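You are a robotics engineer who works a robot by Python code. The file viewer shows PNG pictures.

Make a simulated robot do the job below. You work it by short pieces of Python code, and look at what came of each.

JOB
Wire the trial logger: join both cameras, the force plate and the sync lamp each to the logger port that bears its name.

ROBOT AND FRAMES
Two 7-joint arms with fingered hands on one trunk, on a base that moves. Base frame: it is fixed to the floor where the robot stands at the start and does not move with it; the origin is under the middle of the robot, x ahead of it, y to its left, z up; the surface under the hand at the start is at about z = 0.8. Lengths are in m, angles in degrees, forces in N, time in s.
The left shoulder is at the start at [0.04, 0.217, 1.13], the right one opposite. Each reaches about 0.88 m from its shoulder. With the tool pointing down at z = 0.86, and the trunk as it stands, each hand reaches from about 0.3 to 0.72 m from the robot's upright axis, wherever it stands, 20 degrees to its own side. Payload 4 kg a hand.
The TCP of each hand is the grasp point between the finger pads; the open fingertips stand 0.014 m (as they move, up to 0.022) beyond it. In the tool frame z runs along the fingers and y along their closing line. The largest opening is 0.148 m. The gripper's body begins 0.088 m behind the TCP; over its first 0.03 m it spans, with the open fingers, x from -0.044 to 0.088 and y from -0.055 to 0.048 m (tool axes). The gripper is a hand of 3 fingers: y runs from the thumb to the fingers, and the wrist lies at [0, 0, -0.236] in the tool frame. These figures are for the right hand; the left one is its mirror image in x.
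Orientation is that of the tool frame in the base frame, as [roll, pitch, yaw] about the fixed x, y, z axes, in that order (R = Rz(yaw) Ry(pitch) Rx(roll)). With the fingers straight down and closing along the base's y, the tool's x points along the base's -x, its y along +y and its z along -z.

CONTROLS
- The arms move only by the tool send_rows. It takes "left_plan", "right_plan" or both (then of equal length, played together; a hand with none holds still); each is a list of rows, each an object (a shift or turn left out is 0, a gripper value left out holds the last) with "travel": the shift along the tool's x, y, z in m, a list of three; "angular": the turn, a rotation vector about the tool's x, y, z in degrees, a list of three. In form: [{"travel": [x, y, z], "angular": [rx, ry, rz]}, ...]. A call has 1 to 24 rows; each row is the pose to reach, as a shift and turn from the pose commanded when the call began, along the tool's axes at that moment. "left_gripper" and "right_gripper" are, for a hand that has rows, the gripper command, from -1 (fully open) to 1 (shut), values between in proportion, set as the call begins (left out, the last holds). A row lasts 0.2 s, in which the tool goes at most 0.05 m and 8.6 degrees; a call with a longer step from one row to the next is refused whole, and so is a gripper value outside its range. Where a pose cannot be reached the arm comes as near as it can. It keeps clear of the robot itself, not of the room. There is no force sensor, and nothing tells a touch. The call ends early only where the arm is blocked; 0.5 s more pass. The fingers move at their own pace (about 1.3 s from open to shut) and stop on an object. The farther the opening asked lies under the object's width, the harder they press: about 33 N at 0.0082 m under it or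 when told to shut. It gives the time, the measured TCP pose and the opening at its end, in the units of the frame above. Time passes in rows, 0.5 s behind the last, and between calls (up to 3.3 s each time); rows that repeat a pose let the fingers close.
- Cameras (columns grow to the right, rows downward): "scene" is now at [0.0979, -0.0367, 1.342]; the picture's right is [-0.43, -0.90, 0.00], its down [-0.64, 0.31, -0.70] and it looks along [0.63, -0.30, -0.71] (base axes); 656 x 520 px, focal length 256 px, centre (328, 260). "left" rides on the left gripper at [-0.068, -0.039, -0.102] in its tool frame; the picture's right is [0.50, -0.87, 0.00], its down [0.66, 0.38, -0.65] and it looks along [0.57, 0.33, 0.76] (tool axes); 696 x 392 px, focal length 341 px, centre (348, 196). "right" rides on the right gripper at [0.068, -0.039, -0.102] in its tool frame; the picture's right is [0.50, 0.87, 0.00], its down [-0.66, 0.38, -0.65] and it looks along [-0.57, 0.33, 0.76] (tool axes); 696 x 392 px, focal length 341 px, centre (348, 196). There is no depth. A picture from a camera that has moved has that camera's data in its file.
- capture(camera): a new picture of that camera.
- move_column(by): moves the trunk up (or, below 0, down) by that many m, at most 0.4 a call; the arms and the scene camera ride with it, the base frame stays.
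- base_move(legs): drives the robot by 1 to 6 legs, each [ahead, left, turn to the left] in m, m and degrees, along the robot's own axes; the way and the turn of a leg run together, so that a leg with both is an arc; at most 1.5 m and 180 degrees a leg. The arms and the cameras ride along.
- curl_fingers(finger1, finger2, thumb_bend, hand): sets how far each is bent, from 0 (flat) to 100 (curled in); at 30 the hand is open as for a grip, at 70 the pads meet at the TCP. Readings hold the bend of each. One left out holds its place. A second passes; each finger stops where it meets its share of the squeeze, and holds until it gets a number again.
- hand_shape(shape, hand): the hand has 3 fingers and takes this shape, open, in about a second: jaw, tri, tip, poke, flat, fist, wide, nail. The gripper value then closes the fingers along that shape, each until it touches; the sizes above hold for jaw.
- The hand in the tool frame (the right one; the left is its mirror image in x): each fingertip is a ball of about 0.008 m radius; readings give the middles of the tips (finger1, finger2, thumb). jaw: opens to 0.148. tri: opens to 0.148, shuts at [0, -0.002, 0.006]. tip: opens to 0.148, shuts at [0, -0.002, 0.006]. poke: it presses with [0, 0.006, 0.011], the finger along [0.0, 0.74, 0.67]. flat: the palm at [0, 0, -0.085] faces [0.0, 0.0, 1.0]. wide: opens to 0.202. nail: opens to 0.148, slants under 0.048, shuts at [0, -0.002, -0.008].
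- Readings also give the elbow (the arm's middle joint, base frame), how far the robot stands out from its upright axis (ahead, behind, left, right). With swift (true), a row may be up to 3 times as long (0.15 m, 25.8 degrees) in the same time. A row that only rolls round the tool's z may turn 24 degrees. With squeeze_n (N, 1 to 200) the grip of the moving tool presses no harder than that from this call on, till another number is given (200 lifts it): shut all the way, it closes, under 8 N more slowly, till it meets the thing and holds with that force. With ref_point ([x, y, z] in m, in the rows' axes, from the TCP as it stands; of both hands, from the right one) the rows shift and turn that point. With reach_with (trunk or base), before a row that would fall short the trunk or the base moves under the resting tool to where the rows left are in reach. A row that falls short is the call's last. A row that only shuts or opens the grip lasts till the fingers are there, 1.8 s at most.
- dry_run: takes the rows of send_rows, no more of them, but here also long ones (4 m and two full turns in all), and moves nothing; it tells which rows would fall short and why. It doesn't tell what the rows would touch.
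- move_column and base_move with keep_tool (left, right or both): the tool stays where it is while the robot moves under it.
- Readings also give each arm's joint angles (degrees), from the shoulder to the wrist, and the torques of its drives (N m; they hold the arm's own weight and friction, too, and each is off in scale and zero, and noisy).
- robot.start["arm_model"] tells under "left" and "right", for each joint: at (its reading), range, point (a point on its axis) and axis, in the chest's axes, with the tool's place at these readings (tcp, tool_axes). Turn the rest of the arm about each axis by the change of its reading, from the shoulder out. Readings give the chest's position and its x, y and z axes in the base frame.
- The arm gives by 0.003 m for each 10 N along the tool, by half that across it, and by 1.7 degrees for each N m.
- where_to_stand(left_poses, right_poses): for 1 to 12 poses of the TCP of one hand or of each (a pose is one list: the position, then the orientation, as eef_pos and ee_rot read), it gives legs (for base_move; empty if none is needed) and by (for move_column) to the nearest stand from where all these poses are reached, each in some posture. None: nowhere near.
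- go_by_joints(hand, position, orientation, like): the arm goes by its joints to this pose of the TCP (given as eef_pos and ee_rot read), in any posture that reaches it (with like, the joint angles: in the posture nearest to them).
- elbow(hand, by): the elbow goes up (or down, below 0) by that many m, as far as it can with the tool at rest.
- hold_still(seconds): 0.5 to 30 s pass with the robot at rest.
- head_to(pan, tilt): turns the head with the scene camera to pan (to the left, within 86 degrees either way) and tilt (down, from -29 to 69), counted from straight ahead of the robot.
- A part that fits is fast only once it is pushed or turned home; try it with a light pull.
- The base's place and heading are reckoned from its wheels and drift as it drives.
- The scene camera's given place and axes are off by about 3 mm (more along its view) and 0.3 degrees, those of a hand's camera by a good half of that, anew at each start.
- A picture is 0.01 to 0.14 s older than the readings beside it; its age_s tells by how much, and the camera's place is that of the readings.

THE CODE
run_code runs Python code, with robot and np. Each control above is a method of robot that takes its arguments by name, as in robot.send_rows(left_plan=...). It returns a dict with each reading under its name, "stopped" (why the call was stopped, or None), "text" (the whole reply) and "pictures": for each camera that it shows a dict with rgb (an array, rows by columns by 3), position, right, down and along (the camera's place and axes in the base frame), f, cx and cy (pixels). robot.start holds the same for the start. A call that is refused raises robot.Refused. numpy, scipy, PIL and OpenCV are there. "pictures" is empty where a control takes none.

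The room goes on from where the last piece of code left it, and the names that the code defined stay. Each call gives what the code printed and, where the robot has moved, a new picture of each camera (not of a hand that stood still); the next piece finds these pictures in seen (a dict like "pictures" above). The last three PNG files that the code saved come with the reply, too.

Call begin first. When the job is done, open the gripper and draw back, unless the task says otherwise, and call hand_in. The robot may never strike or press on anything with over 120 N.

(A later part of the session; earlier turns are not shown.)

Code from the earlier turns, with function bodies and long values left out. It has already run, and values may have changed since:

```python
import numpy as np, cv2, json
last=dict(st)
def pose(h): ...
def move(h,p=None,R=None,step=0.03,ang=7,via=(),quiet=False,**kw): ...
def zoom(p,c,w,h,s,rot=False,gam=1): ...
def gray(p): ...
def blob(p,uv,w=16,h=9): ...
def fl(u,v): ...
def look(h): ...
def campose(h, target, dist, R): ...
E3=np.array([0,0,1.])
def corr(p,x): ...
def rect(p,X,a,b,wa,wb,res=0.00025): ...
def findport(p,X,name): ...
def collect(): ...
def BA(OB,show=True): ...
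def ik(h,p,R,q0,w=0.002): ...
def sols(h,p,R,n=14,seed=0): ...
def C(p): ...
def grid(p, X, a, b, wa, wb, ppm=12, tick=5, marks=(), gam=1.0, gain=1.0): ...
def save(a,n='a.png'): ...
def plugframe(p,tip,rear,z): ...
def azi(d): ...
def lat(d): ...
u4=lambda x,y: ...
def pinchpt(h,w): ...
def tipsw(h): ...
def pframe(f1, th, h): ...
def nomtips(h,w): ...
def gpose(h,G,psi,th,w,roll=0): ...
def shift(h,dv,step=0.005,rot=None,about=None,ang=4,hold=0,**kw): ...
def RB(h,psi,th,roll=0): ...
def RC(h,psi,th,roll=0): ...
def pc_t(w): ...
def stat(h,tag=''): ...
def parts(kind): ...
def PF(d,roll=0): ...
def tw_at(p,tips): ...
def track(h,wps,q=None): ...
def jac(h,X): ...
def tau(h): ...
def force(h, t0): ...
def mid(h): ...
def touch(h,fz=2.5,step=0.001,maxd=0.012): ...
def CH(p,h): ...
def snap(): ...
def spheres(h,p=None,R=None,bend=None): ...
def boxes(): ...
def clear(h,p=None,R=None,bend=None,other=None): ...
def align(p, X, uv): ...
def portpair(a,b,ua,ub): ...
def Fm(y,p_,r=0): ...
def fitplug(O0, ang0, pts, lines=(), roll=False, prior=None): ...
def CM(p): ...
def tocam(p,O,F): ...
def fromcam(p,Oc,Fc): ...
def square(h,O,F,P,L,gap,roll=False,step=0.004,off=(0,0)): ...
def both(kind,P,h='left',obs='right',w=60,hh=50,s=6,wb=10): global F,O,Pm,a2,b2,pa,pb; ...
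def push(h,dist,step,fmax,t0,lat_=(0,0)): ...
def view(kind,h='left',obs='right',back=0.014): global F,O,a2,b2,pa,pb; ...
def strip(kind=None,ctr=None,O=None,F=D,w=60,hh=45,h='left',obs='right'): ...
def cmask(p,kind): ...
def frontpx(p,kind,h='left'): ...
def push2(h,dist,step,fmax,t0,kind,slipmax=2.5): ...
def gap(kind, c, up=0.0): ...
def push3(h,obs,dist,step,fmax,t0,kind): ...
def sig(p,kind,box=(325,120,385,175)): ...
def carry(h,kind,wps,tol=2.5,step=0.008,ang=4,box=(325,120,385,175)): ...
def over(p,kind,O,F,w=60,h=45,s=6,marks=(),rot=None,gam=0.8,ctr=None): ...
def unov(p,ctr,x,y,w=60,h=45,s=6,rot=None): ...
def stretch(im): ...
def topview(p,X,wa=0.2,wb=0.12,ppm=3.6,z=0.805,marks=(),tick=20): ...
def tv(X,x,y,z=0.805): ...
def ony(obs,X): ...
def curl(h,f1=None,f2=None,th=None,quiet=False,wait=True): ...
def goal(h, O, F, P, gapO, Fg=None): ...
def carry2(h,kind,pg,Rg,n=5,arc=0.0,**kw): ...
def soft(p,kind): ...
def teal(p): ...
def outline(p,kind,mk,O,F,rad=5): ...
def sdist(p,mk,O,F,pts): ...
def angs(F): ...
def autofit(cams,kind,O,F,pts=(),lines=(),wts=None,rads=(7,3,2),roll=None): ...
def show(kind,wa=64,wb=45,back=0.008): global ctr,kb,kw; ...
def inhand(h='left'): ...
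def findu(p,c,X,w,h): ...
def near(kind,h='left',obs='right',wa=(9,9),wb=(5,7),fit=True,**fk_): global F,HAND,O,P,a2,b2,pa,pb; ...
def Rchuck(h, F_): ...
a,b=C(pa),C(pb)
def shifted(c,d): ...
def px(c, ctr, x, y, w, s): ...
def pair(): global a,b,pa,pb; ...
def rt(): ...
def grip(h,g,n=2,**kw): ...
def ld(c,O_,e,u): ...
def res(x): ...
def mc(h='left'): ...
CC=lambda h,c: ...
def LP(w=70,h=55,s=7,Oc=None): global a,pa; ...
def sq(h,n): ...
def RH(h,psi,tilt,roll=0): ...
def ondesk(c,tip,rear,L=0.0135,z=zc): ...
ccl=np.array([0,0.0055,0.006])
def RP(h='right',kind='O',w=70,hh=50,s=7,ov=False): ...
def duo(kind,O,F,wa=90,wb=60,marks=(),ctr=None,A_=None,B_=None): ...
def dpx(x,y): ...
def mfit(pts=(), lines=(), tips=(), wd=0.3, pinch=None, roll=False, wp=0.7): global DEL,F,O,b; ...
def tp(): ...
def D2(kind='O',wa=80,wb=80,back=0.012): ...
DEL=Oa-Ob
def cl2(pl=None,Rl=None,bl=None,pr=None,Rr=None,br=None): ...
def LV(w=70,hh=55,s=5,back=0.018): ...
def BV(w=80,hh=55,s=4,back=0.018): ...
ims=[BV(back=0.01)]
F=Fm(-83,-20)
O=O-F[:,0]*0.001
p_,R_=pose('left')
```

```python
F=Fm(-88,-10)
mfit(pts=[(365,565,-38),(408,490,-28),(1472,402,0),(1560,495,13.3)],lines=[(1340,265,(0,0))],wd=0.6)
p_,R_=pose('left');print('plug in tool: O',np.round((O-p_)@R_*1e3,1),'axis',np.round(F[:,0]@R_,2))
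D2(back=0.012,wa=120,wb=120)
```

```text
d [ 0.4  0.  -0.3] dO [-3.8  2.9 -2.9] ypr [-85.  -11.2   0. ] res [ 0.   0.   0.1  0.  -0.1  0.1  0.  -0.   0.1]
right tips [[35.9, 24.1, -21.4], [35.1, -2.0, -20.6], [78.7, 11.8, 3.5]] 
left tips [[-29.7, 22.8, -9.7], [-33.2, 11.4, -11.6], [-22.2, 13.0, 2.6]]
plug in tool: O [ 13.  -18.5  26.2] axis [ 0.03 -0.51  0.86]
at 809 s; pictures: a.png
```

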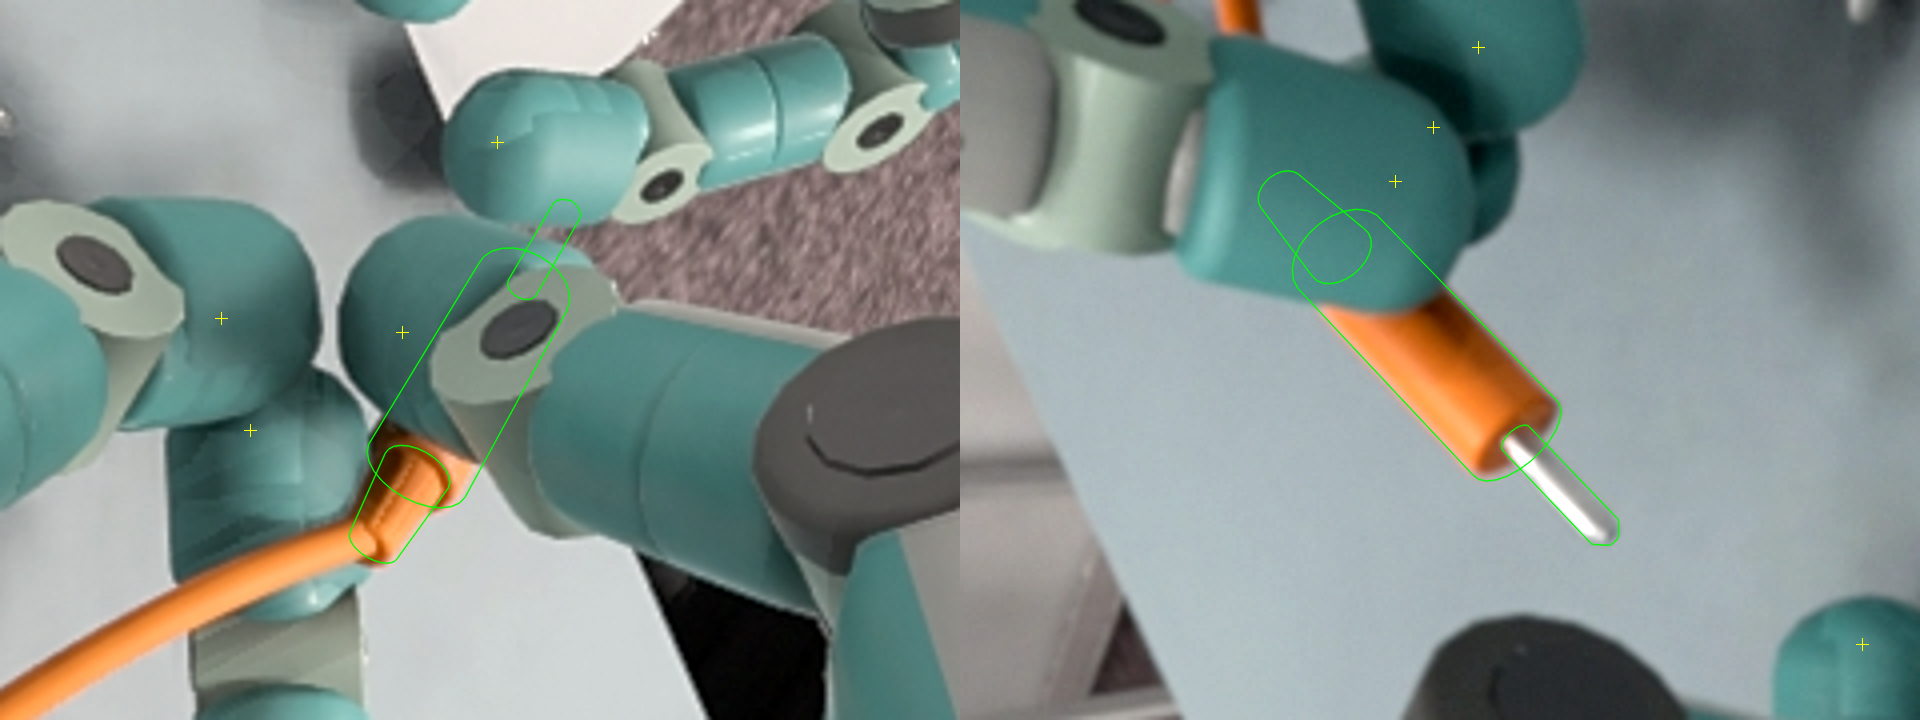

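```python
shift('left',[0,0,-0.030],step=0.004,squeeze_n=8);O=O-E3*0.030;stat('left');ims=[BV(back=0.01,w=100,hh=70,s=3)]
curl('left',None,None,63);ims.append(BV(back=0.01,w=100,hh=70,s=3))
curl('left',68,68);ims.append(BV(back=0.01,w=100,hh=70,s=3))
save(np.hstack(ims))
```

```text
tip z [12.6 11.5 23.2] tips [[-10.6, 4.6, 6.1], [0.7, 8.2, 3.8], [-0.6, -9.6, 6.1]] tau [16.48, 1.42, 5.9, 1.43, 0.39, -0.1, 0.01]
bend [69.0, 72.0, 63.0] tips [[-10.6, 4.6, 6.1], [0.7, 8.2, 3.8], [-0.1, -21.5, 6.5]]
bend [68.0, 68.0, 63.0] tips [[-10.3, 6.1, 6.3], [9.5, 6.3, 5.7], [-0.1, -21.5, 6.5]]
at 818 s; pictures: scene, left, a.png
```

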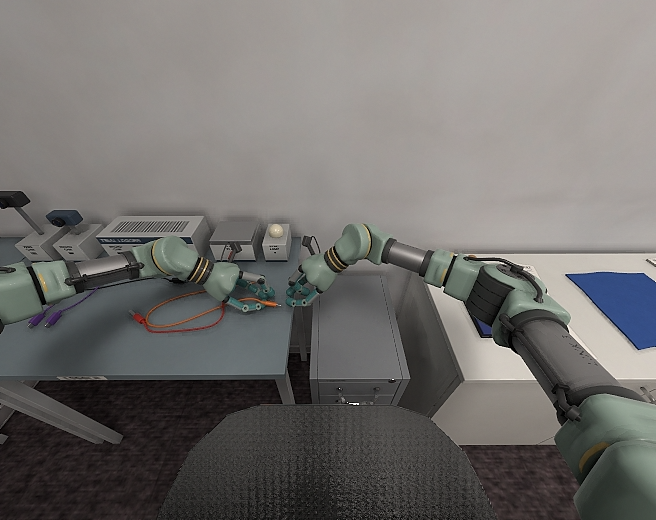

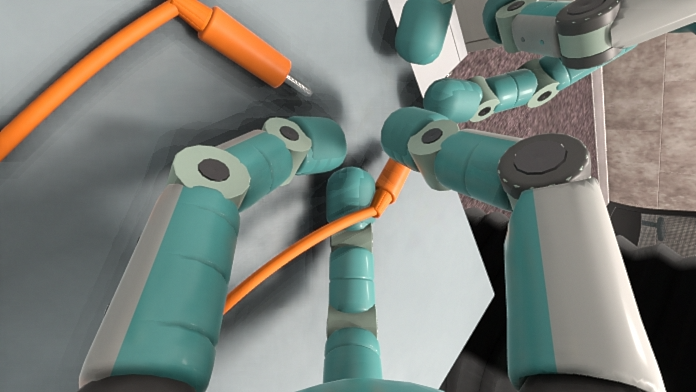

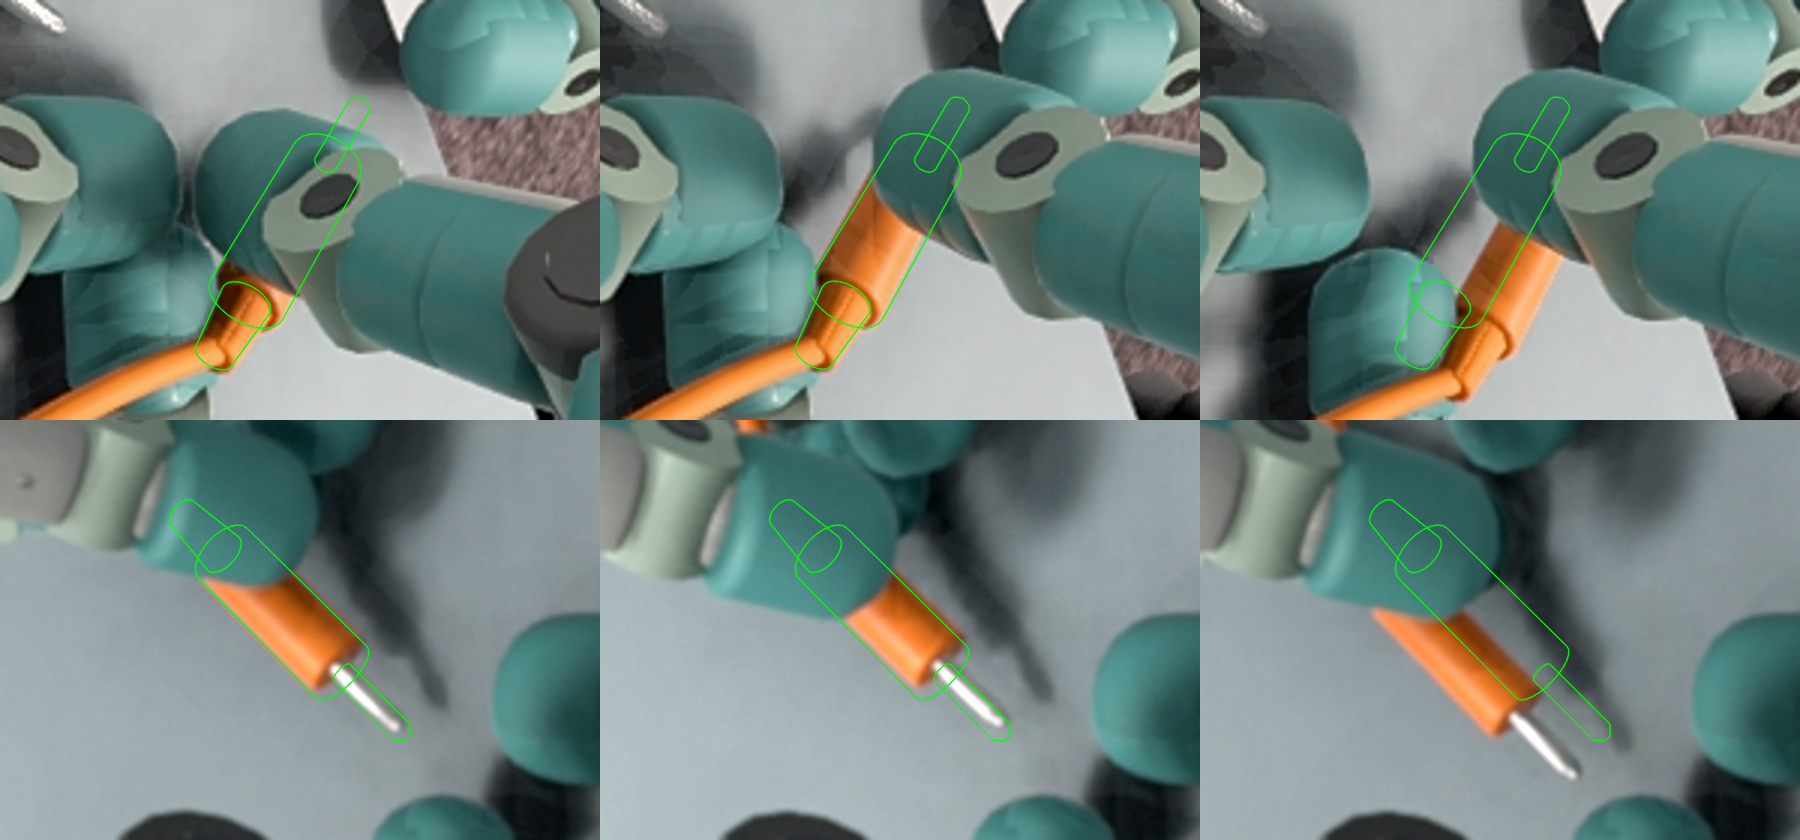

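```python
curl('right',62,62)
O=O+np.array([-0.008,-0.001,0.001])
Rr=RC('right',angs(F)[0]+180,42);G=O-DEL+F[:,0]*0.012+E3*0.008
print(clear('right',G-Rr@ccl,Rr),cl2(pr=G-Rr@ccl,Rr=Rr))
move('right',G-Rr@ccl,Rr,step=0.005)
curl('left',None,None,56)
pair();D2(back=0.012,wa=120,wb=120)
```

```text
bend [62.0, 62.0, 100.0] tips [[20.2, 10.9, 6.0], [-20.9, 10.8, 5.8], [0.5, 28.2, -38.3]]
{'desk': 6, 'SL': 101, 'other': 16} (np.float64(13.3), 35, 11)
right at [ 0.4886 -0.6077  0.8296] err mm [ 0.4 -0.5 -0.7] deg [ 0.1 -0.1  0.1] q [74.9, 14.8, -86.6, 80.0, -95.3, 60.6, -56.1]
bend [68.0, 68.0, 56.0] tips [[-10.3, 6.1, 6.3], [9.5, 6.3, 5.7], [0.2, -34.1, 5.5]]
at 825 s; pictures: scene, right, left, a.png
```

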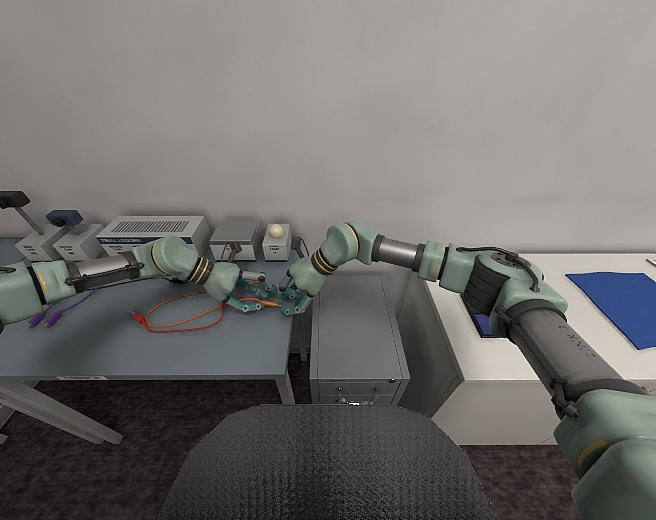

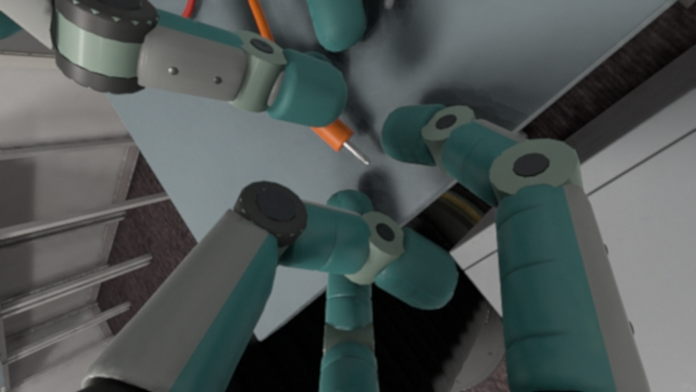

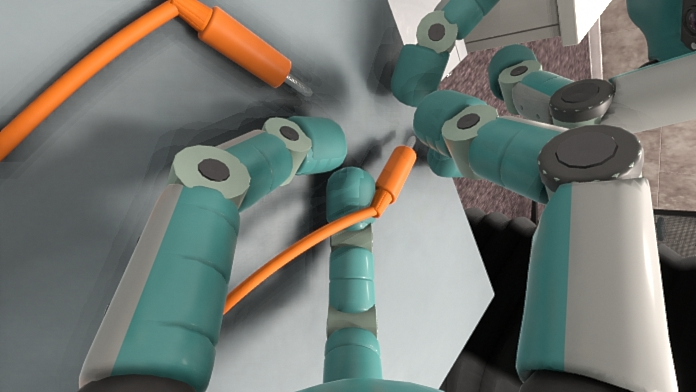

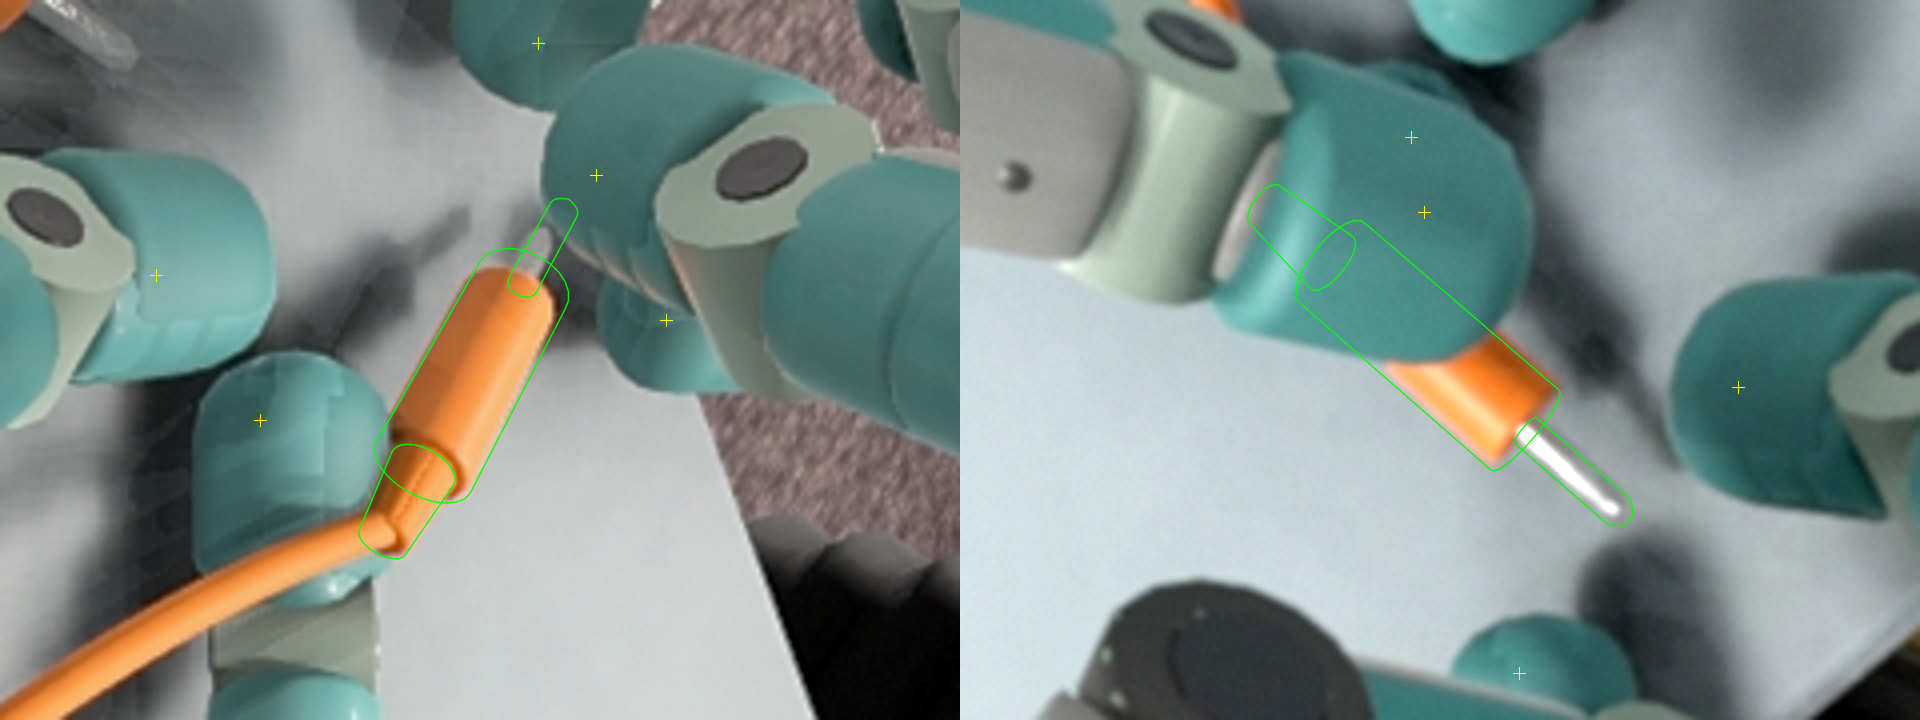

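```python
mfit(pts=[(385,535,-38),(428,470,-28),(515,300,0,0.6),(543,235,13.3,0.6),(1522,428,0),(1613,508,13.3)],lines=[(1440,355,(0,0))],tips=[(550,45),(660,320,0.3)],wd=0.3)
print(O)
curl('left',None,None,52)
Rr=RC('right',angs(F)[0]+180,42);G=O-DEL-F[:,0]*0.007+F[:,2]*0.0005
print(clear('right',G-Rr@ccl,Rr),cl2(pr=G-Rr@ccl,Rr=Rr),cl2(pr=G-Rr@ccl,Rr=Rr,br=(68,68,100)))
```

```text
d [-0.9 -1.2 -0.1] dO [-2.3  0.5 -2.4] ypr [-89.3 -16.3   0. ] res [ 0.8  0.5 -0.9 -0.5 -0.5  0.2  0.5 -0.1 -0.2 -0.3  0.   0.5  0.3 -0.5 -0.1  0.9 -0.1]
right tips [[14.6, 23.2, 8.1], [17.6, -17.8, 9.2], [52.2, 6.5, 40.1]] 
left tips [[-33.4, 31.2, -13.5], [-32.1, 11.4, -12.9], [-15.8, 23.3, 23.4]]
[ 0.4849 -0.5929  0.8151]
bend [68.0, 68.0, 52.0] tips [[-10.3, 6.1, 6.3], [9.5, 6.3, 5.7], [0.2, -41.2, 5.7]]
{'desk': 0, 'SL': 97, 'other': 2} (np.float64(3.6), 30, 27) (np.float64(3.6), 30, 27)
at 827 s; pictures: scene, left
```

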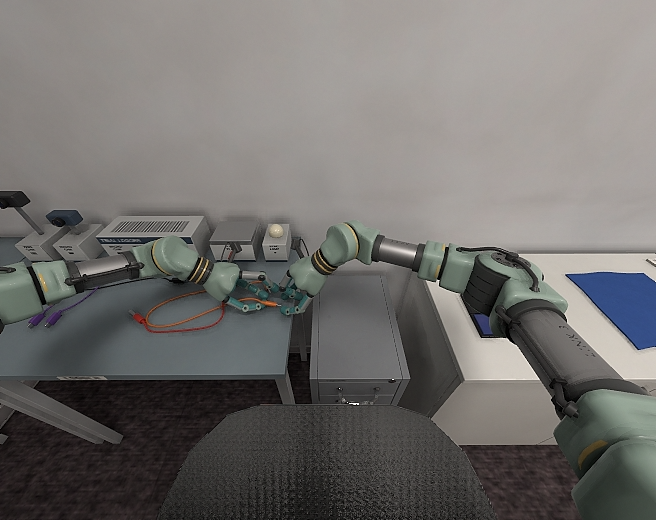

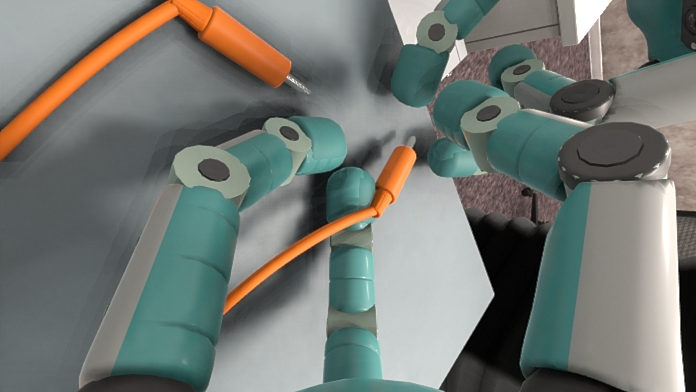

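```python
curl('right',63.5,63.5)
move('right',G-Rr@ccl,Rr,step=0.004,squeeze_n=6)
pair();tp();print(np.round((CC('right',b)-O)@F*1e3,1))
duo('O',O,F,wa=80,wb=80,marks=list(tipsw('right')[:2]+DEL)+[CC('right',b)],ctr=O-F[:,0]*0.008)
```

```text
bend [63.0, 63.0, 99.0] tips [[17.9, 10.2, 6.2], [-17.8, 10.2, 5.9], [0.1, 29.8, -38.3]]
right at [ 0.486  -0.5882  0.8238] err mm [-1.4 -0.9 -1. ] deg [-0.1  0.1 -0.2] q [74.6, 13.0, -87.6, 82.0, -100.5, 56.7, -45.0]
right tips [[-1.5, 16.6, -2.4], [-1.5, -19.1, -2.1], [35.4, -1.3, 29.2]] 
left tips [[-33.4, 31.2, -13.5], [-32.1, 11.4, -12.9], [-12.6, 23.8, 29.7]]
[-5.8 -2.   1.9]
at 831 s; pictures: scene, right, a.png
```

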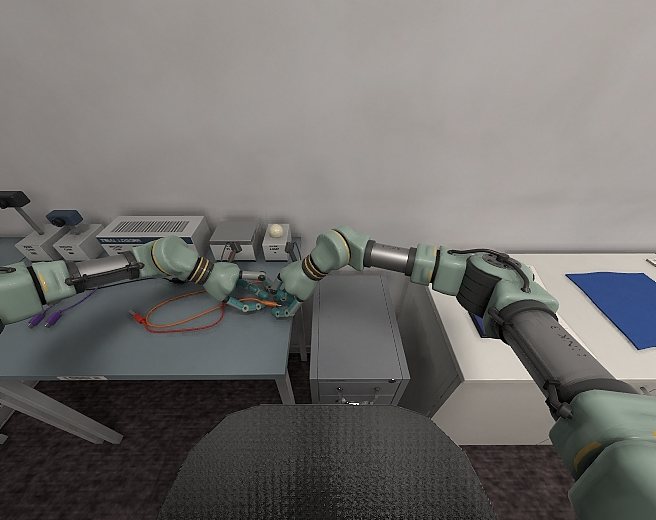

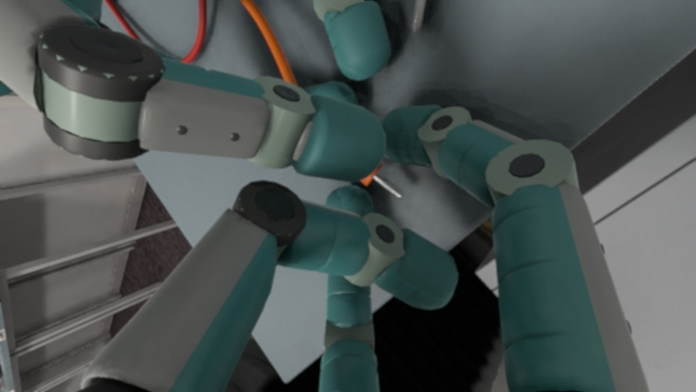

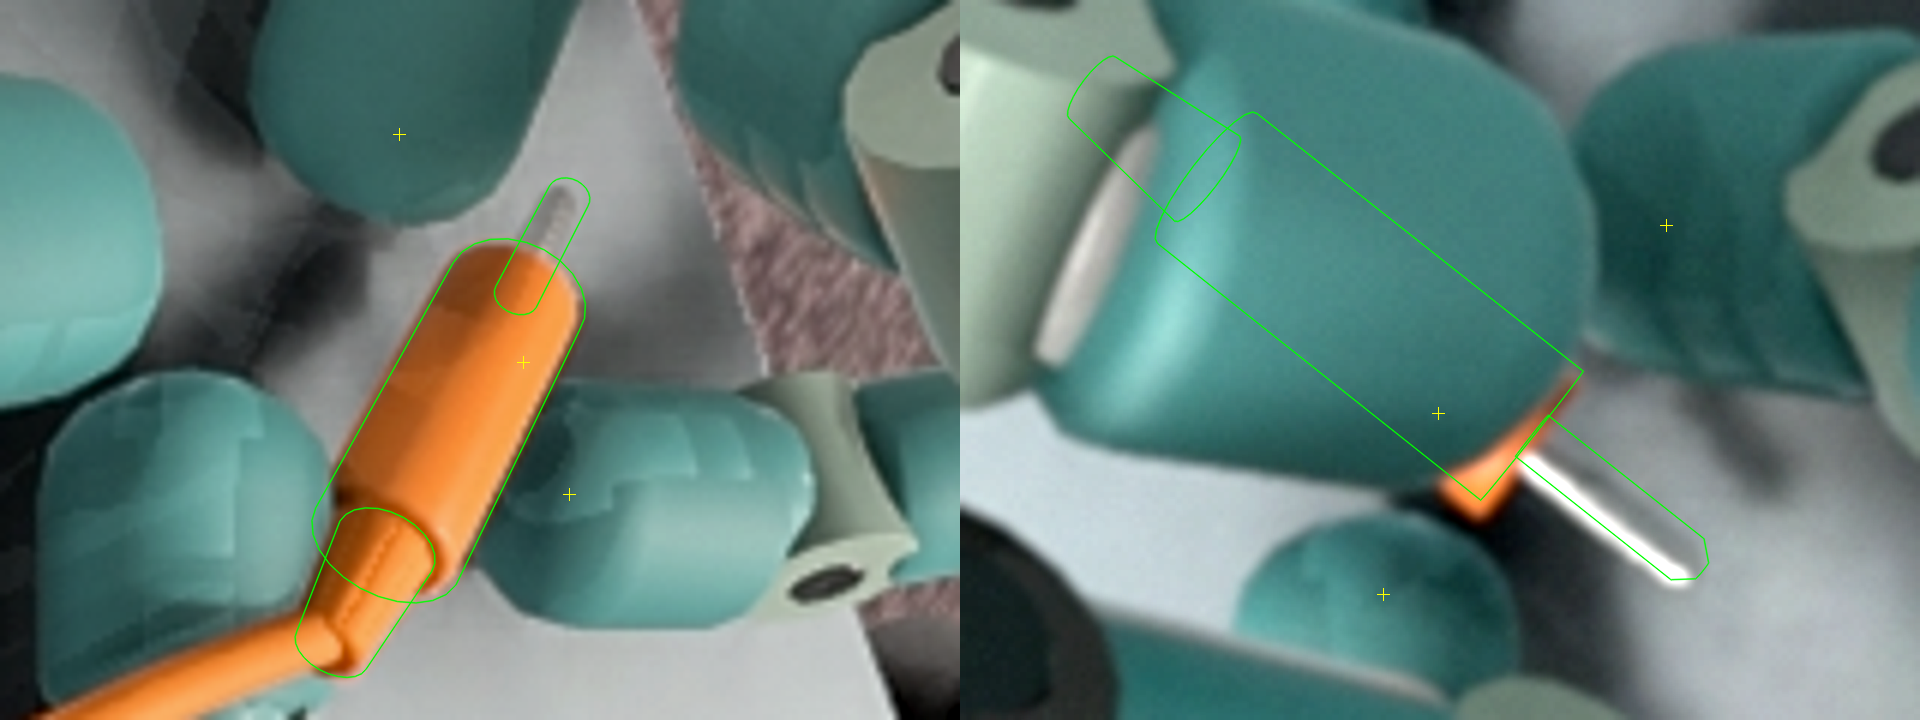

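```python
shift('right',F@np.array([-0.0014,0.0014,-0.0016]),step=0.002)
ims=[]
curl('right',66.5,66.5);ims.append(BV(back=0.008))
curl('right',68,68);ims.append(BV(back=0.008))
curl('right',69.3,69.3);ims.append(BV(back=0.008));tp()
save(np.hstack(ims))
```

```text
bend [66.0, 66.0, 100.0] tips [[13.2, 7.3, 5.8], [-13.4, 7.3, 5.9], [-0.2, 29.2, -39.2]]
bend [67.0, 66.0, 100.0] tips [[11.0, 5.7, 7.4], [-12.2, 4.8, 7.3], [-0.3, 27.2, -38.7]]
bend [67.0, 66.0, 100.0] tips [[11.3, 7.1, 8.0], [-11.8, 6.0, 8.0], [-0.1, 26.7, -41.7]]
right tips [[-7.9, 12.2, -2.6], [-9.0, -10.9, -2.1], [31.7, 0.8, 32.7]] 
left tips [[-33.4, 31.2, -13.5], [-33.1, 11.1, -14.7], [-12.6, 23.8, 29.7]]
at 840 s; pictures: scene, a.png
```

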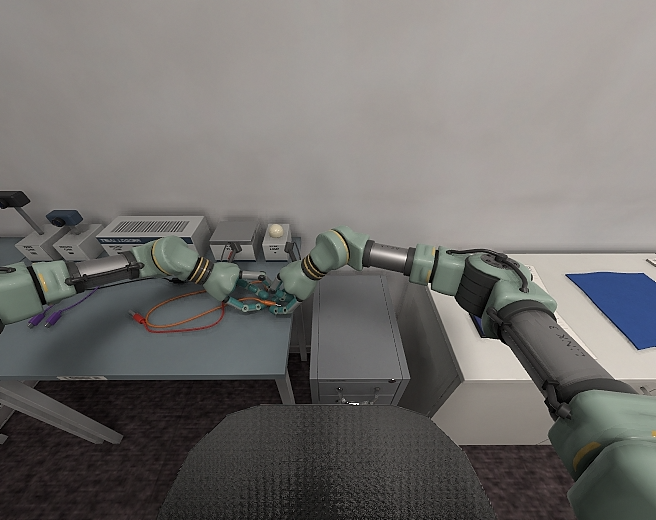

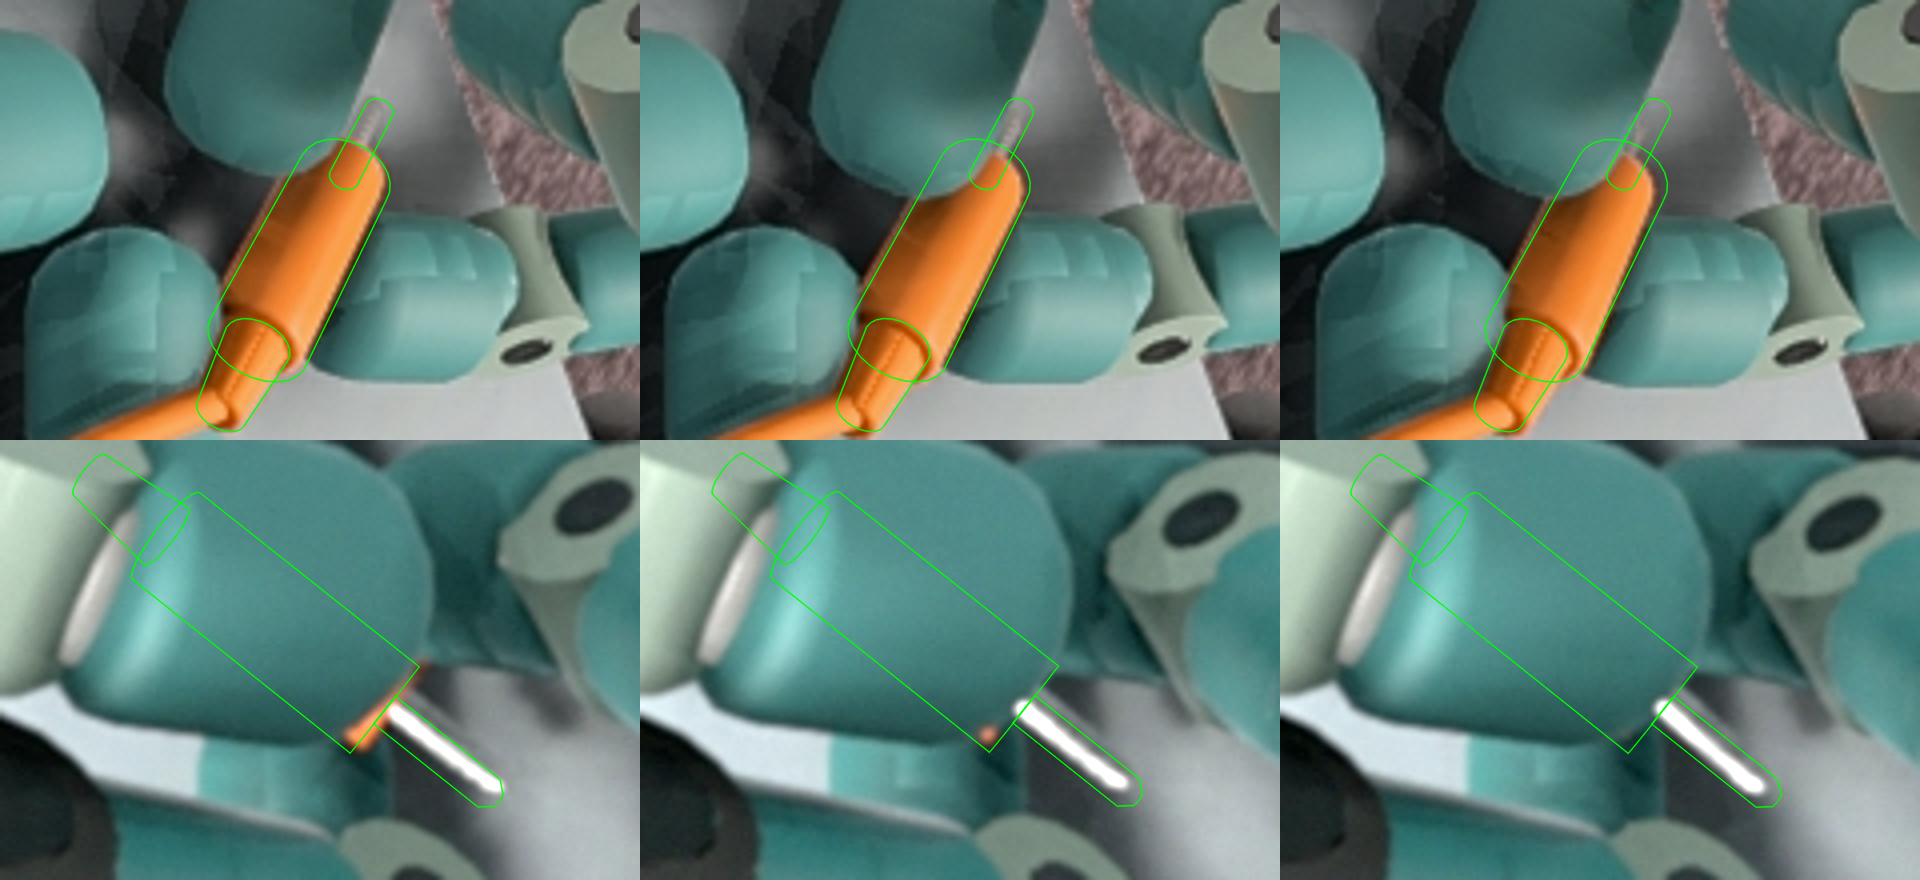

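```python
O=O-F[:,0]*0.0012;OR=tocam(b,O,F)
shift('right',[0,0,0.012],step=0.003)
pair();O,F=fromcam(b,*OR)
Rl=RH('left',angs(F)[0],27)
c3=np.array([0,0,0.006]);G=O-F[:,0]*0.0235
curl('left',63,63,58)
p_,R_=pose('left');p1=p_+F[:,1]*((G-mid('left'))@F[:,1])
p2=G-Rl@c3-Rl[:,2]*0.008
print(cl2(p1,R_),cl2(p2,Rl),cl2(G-Rl@c3,Rl,(68,68,68)),clear('left',p2,Rl))
move('left',p2,Rl,via=[(p1,R_)],step=0.004,ang=4)
pair();O,F=fromcam(b,*OR);tp();D2(back=0.015)
```

```text
bend [63.0, 63.0, 57.0] tips [[-18.3, 8.9, 5.6], [17.6, 10.9, 6.0], [-0.2, -32.7, 6.3]]
(np.float64(-2.9), 29, 27) (np.float64(-5.4), 32, 27) (np.float64(-0.4), 23, 23) {'desk': 17, 'FP': 88, 'other': -5}
left at [ 0.487  -0.5581  0.8406] err mm [ 0.5 -0.4 -1.5] deg [0.3 0.2 0. ] q [70.7, 53.1, -91.6, 83.8, -47.5, 61.3, -109.1]
right tips [[-6.5, 12.4, -5.4], [-8.2, -10.3, -5.3], [31.2, 1.9, 30.6]] 
left tips [[-33.5, 18.1, -10.1], [-33.0, -17.6, -10.9], [-24.3, 0.4, 31.8]]
at 848 s; pictures: scene, right, left, a.png
```

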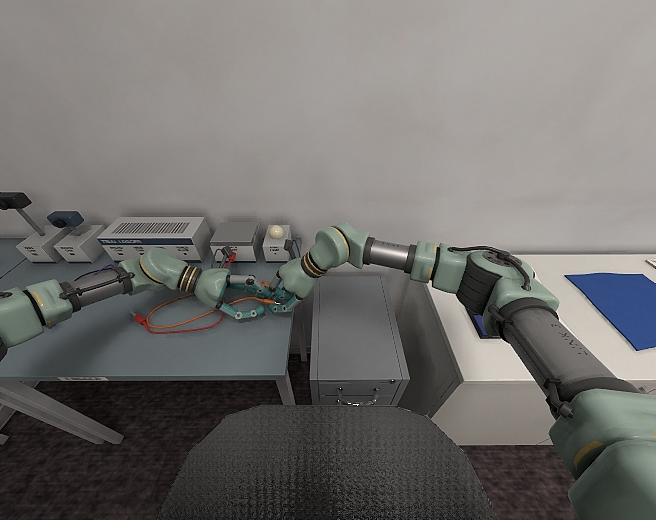

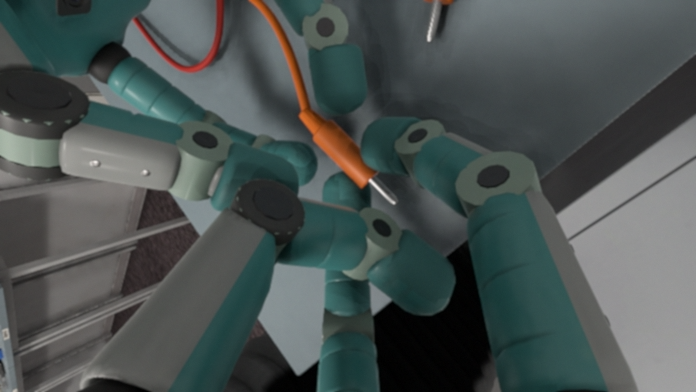

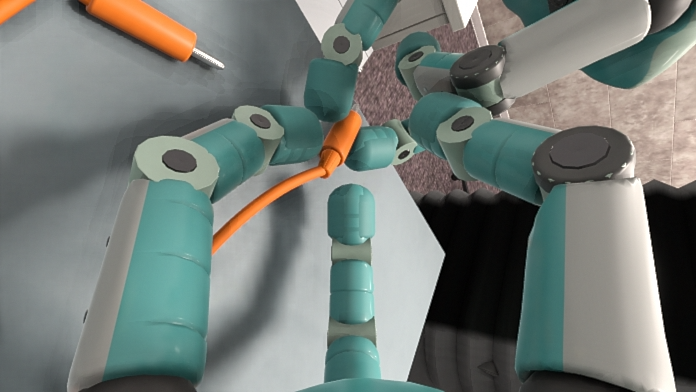

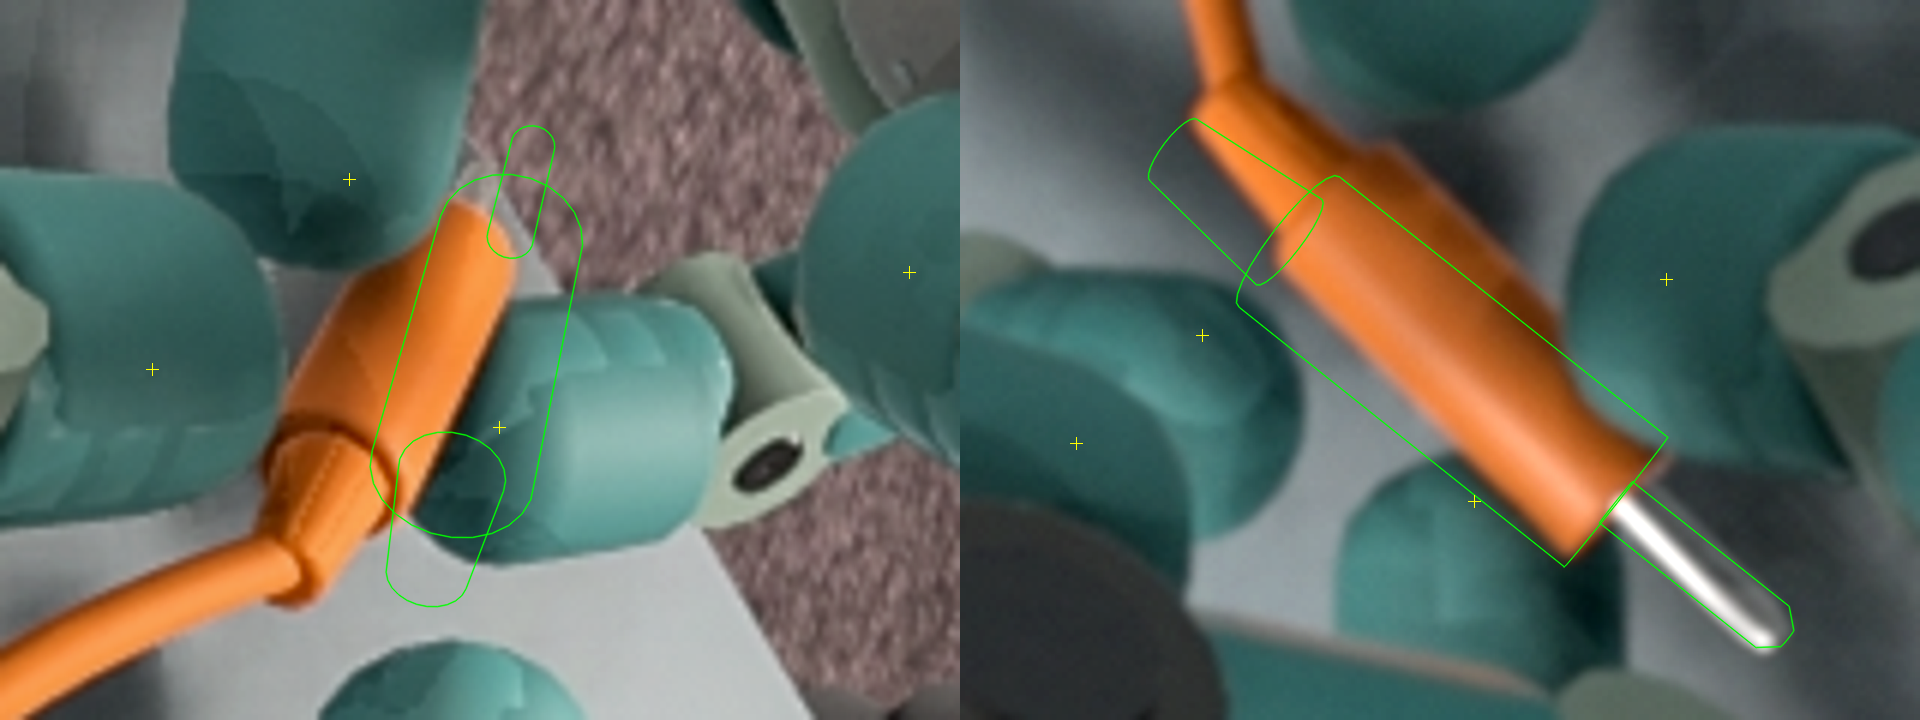

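```python
mfit(pts=[(290,570,-38),(328,470,-28),(455,245,0,0.5),(475,165,13.3,0.5),(1228,100,-38),(1335,195,-28),(1622,505,0),(1762,640,13.3)],tips=[(315,170),(1440,15,0.4)],wd=0.2,pinch='right')
OR=tocam(b,O,F);print(O,cl2())
curl('left',None,None,63)
Rl=RH('left',angs(F)[0],22);G=O-F[:,0]*0.0235
print(cl2(G-Rl@c3,Rl,(64,64,64)),cl2(G-Rl@c3,Rl,(68,68,68)),clear('left',G-Rl@c3,Rl))
```

```text
d [3.6 3.7 0.2] dO [ 3.   4.3 -1.9] ypr [-95.3 -12.4   0.1] res [-0.7 -0.7  1.1  0.2 -0.5  0.6  1.5  0.2  0.6 -0.1 -0.2  1.4  0.1 -1.5 -0.2 -0.5 -1.1  0.5 -0.5  0.3  0.5]
right tips [[-8.0, 12.1, -3.0], [-7.4, -10.6, -2.3], [32.8, 6.5, 30.5]] 
left tips [[-31.5, 12.2, -5.3], [-27.4, -23.3, -5.3], [-17.9, -3.3, 36.2]]
[ 0.4871 -0.5888  0.8274] (np.float64(-8.0), 32, 27)
bend [63.0, 63.0, 63.0] tips [[-18.1, 10.1, 5.3], [17.6, 10.9, 6.0], [0.0, -21.5, 5.3]]
(np.float64(-2.0), 11, 11) (np.float64(-1.5), 11, 11) {'desk': 9, 'FP': 69, 'other': 3}
at 850 s; pictures: scene, left
```

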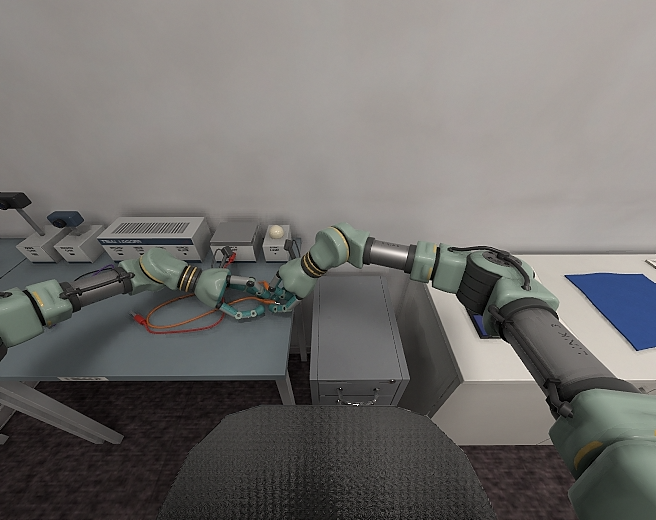

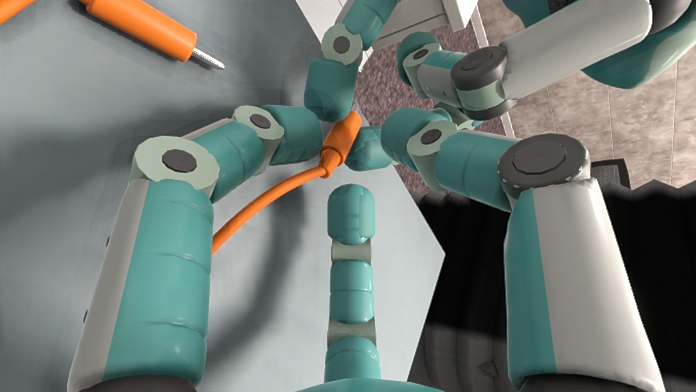

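```python
move('left',G-Rl@c3-F[:,0]*0.001,Rl,step=0.002,ang=2)
curl('left',65,65,65)
pair();O,F=fromcam(b,*OR);tp();D2(back=0.015)
```

```text
left at [ 0.4894 -0.5611  0.8368] err mm [-3.  -1.4  1.9] deg [ 0.1 -0.2 -0.1] q [67.9, 48.2, -89.6, 72.7, -46.3, 75.0, -123.1]
bend [65.0, 65.0, 65.0] tips [[-15.0, 9.2, 5.9], [15.2, 7.7, 4.5], [0.3, -17.5, 5.8]]
right tips [[-8.0, 12.2, -2.9], [-7.4, -10.6, -2.2], [33.1, 6.5, 30.4]] 
left tips [[-24.8, 12.7, -6.3], [-25.9, -17.5, -4.7], [-20.4, -2.7, 20.0]]
at 854 s; pictures: scene, left, a.png
```

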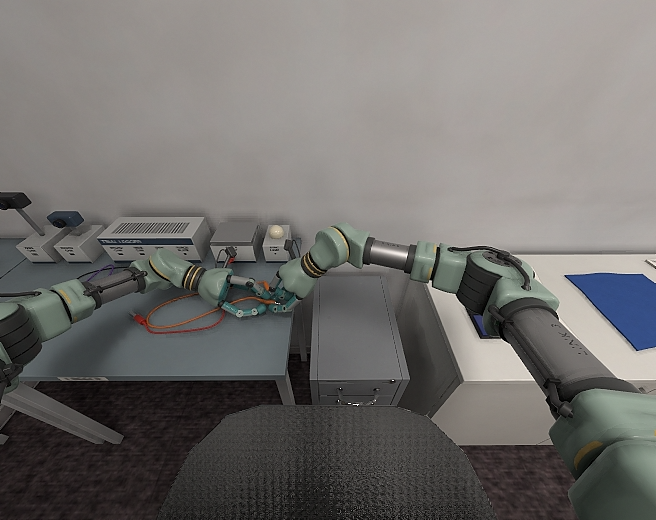

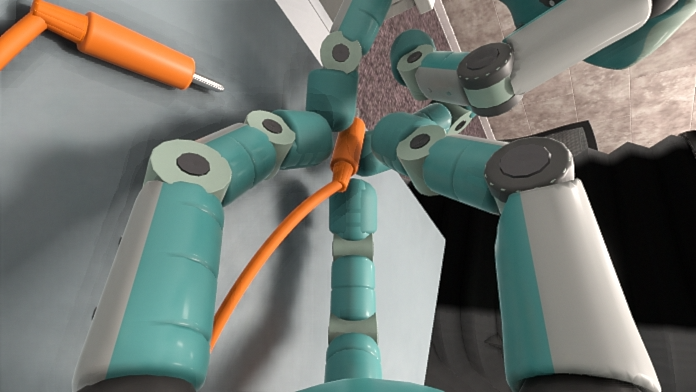

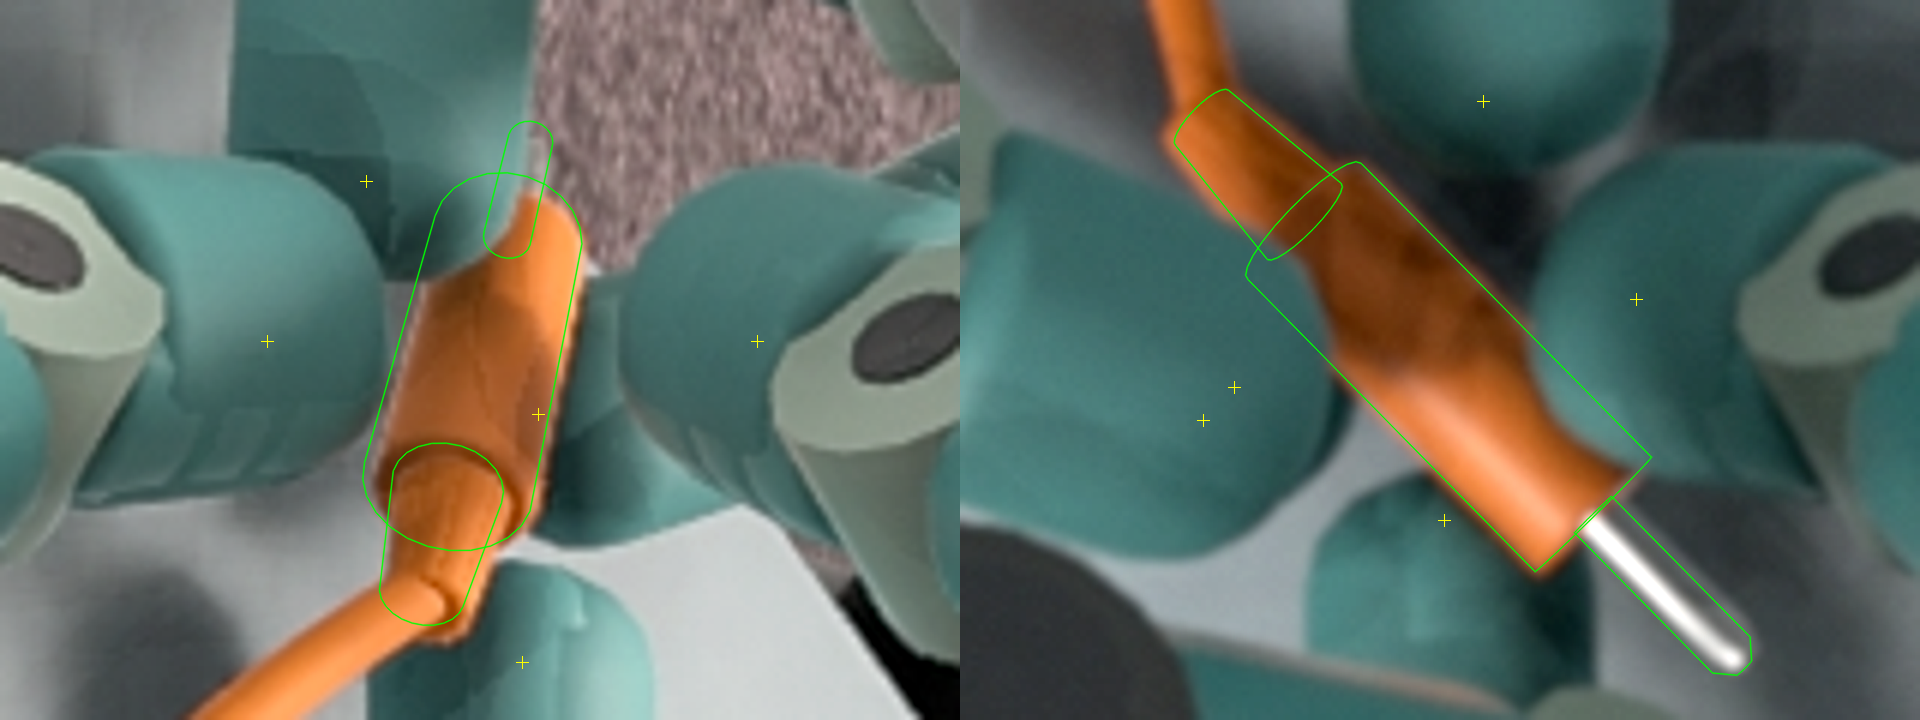

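```python
mfit(pts=[(435,605,-38),(460,500,-28),(510,230,0,0.4),(533,140,13.3,0.4),(1195,115,-38),(1592,520,0),(1732,660,13.3)],tips=[(382,182),(1510,78,0.5)],wd=0.25,pinch='right')
OR=tocam(b,O,F)
m=tipsw('left').mean(0);dv=O-F[:,0]*0.0235-m;print(np.round(dv@F*1e3,1))
shift('left',dv,step=0.0015,squeeze_n=7)
ims=[]
curl('left',66.5,66.5,66.5);ims.append(BV(back=0.015));tp()
save(np.hstack(ims))
```

```text
d [-1.1  0.2  0.2] dO [-0.9  0.1  0.7] ypr [-94.8 -11.8   0.1] res [ 0.1  0.1  0.2 -0.6  0.7  0.9  0.8  0.3  0.9  0.6 -0.1 -0.8 -0.2 -0.6 -0.5  0.9 -1.3  0.9  0.4]
right tips [[-7.9, 12.0, -3.3], [-7.5, -10.7, -2.7], [33.5, 6.1, 29.5]] 
left tips [[-24.7, 13.8, -6.8], [-26.1, -16.4, -5.2], [-20.1, -1.7, 19.4]]
[ 0.1  1.5 -2.5]
bend [66.0, 66.0, 66.0] tips [[-13.6, 8.1, 5.6], [13.9, 7.2, 5.6], [-0.3, -15.4, 5.2]]
right tips [[-7.9, 12.0, -3.3], [-7.5, -10.7, -2.7], [33.7, 5.3, 29.6]] 
left tips [[-25.7, 14.7, -9.3], [-25.8, -12.8, -8.6], [-22.0, 1.2, 13.8]]
at 857 s; pictures: scene, a.png
```

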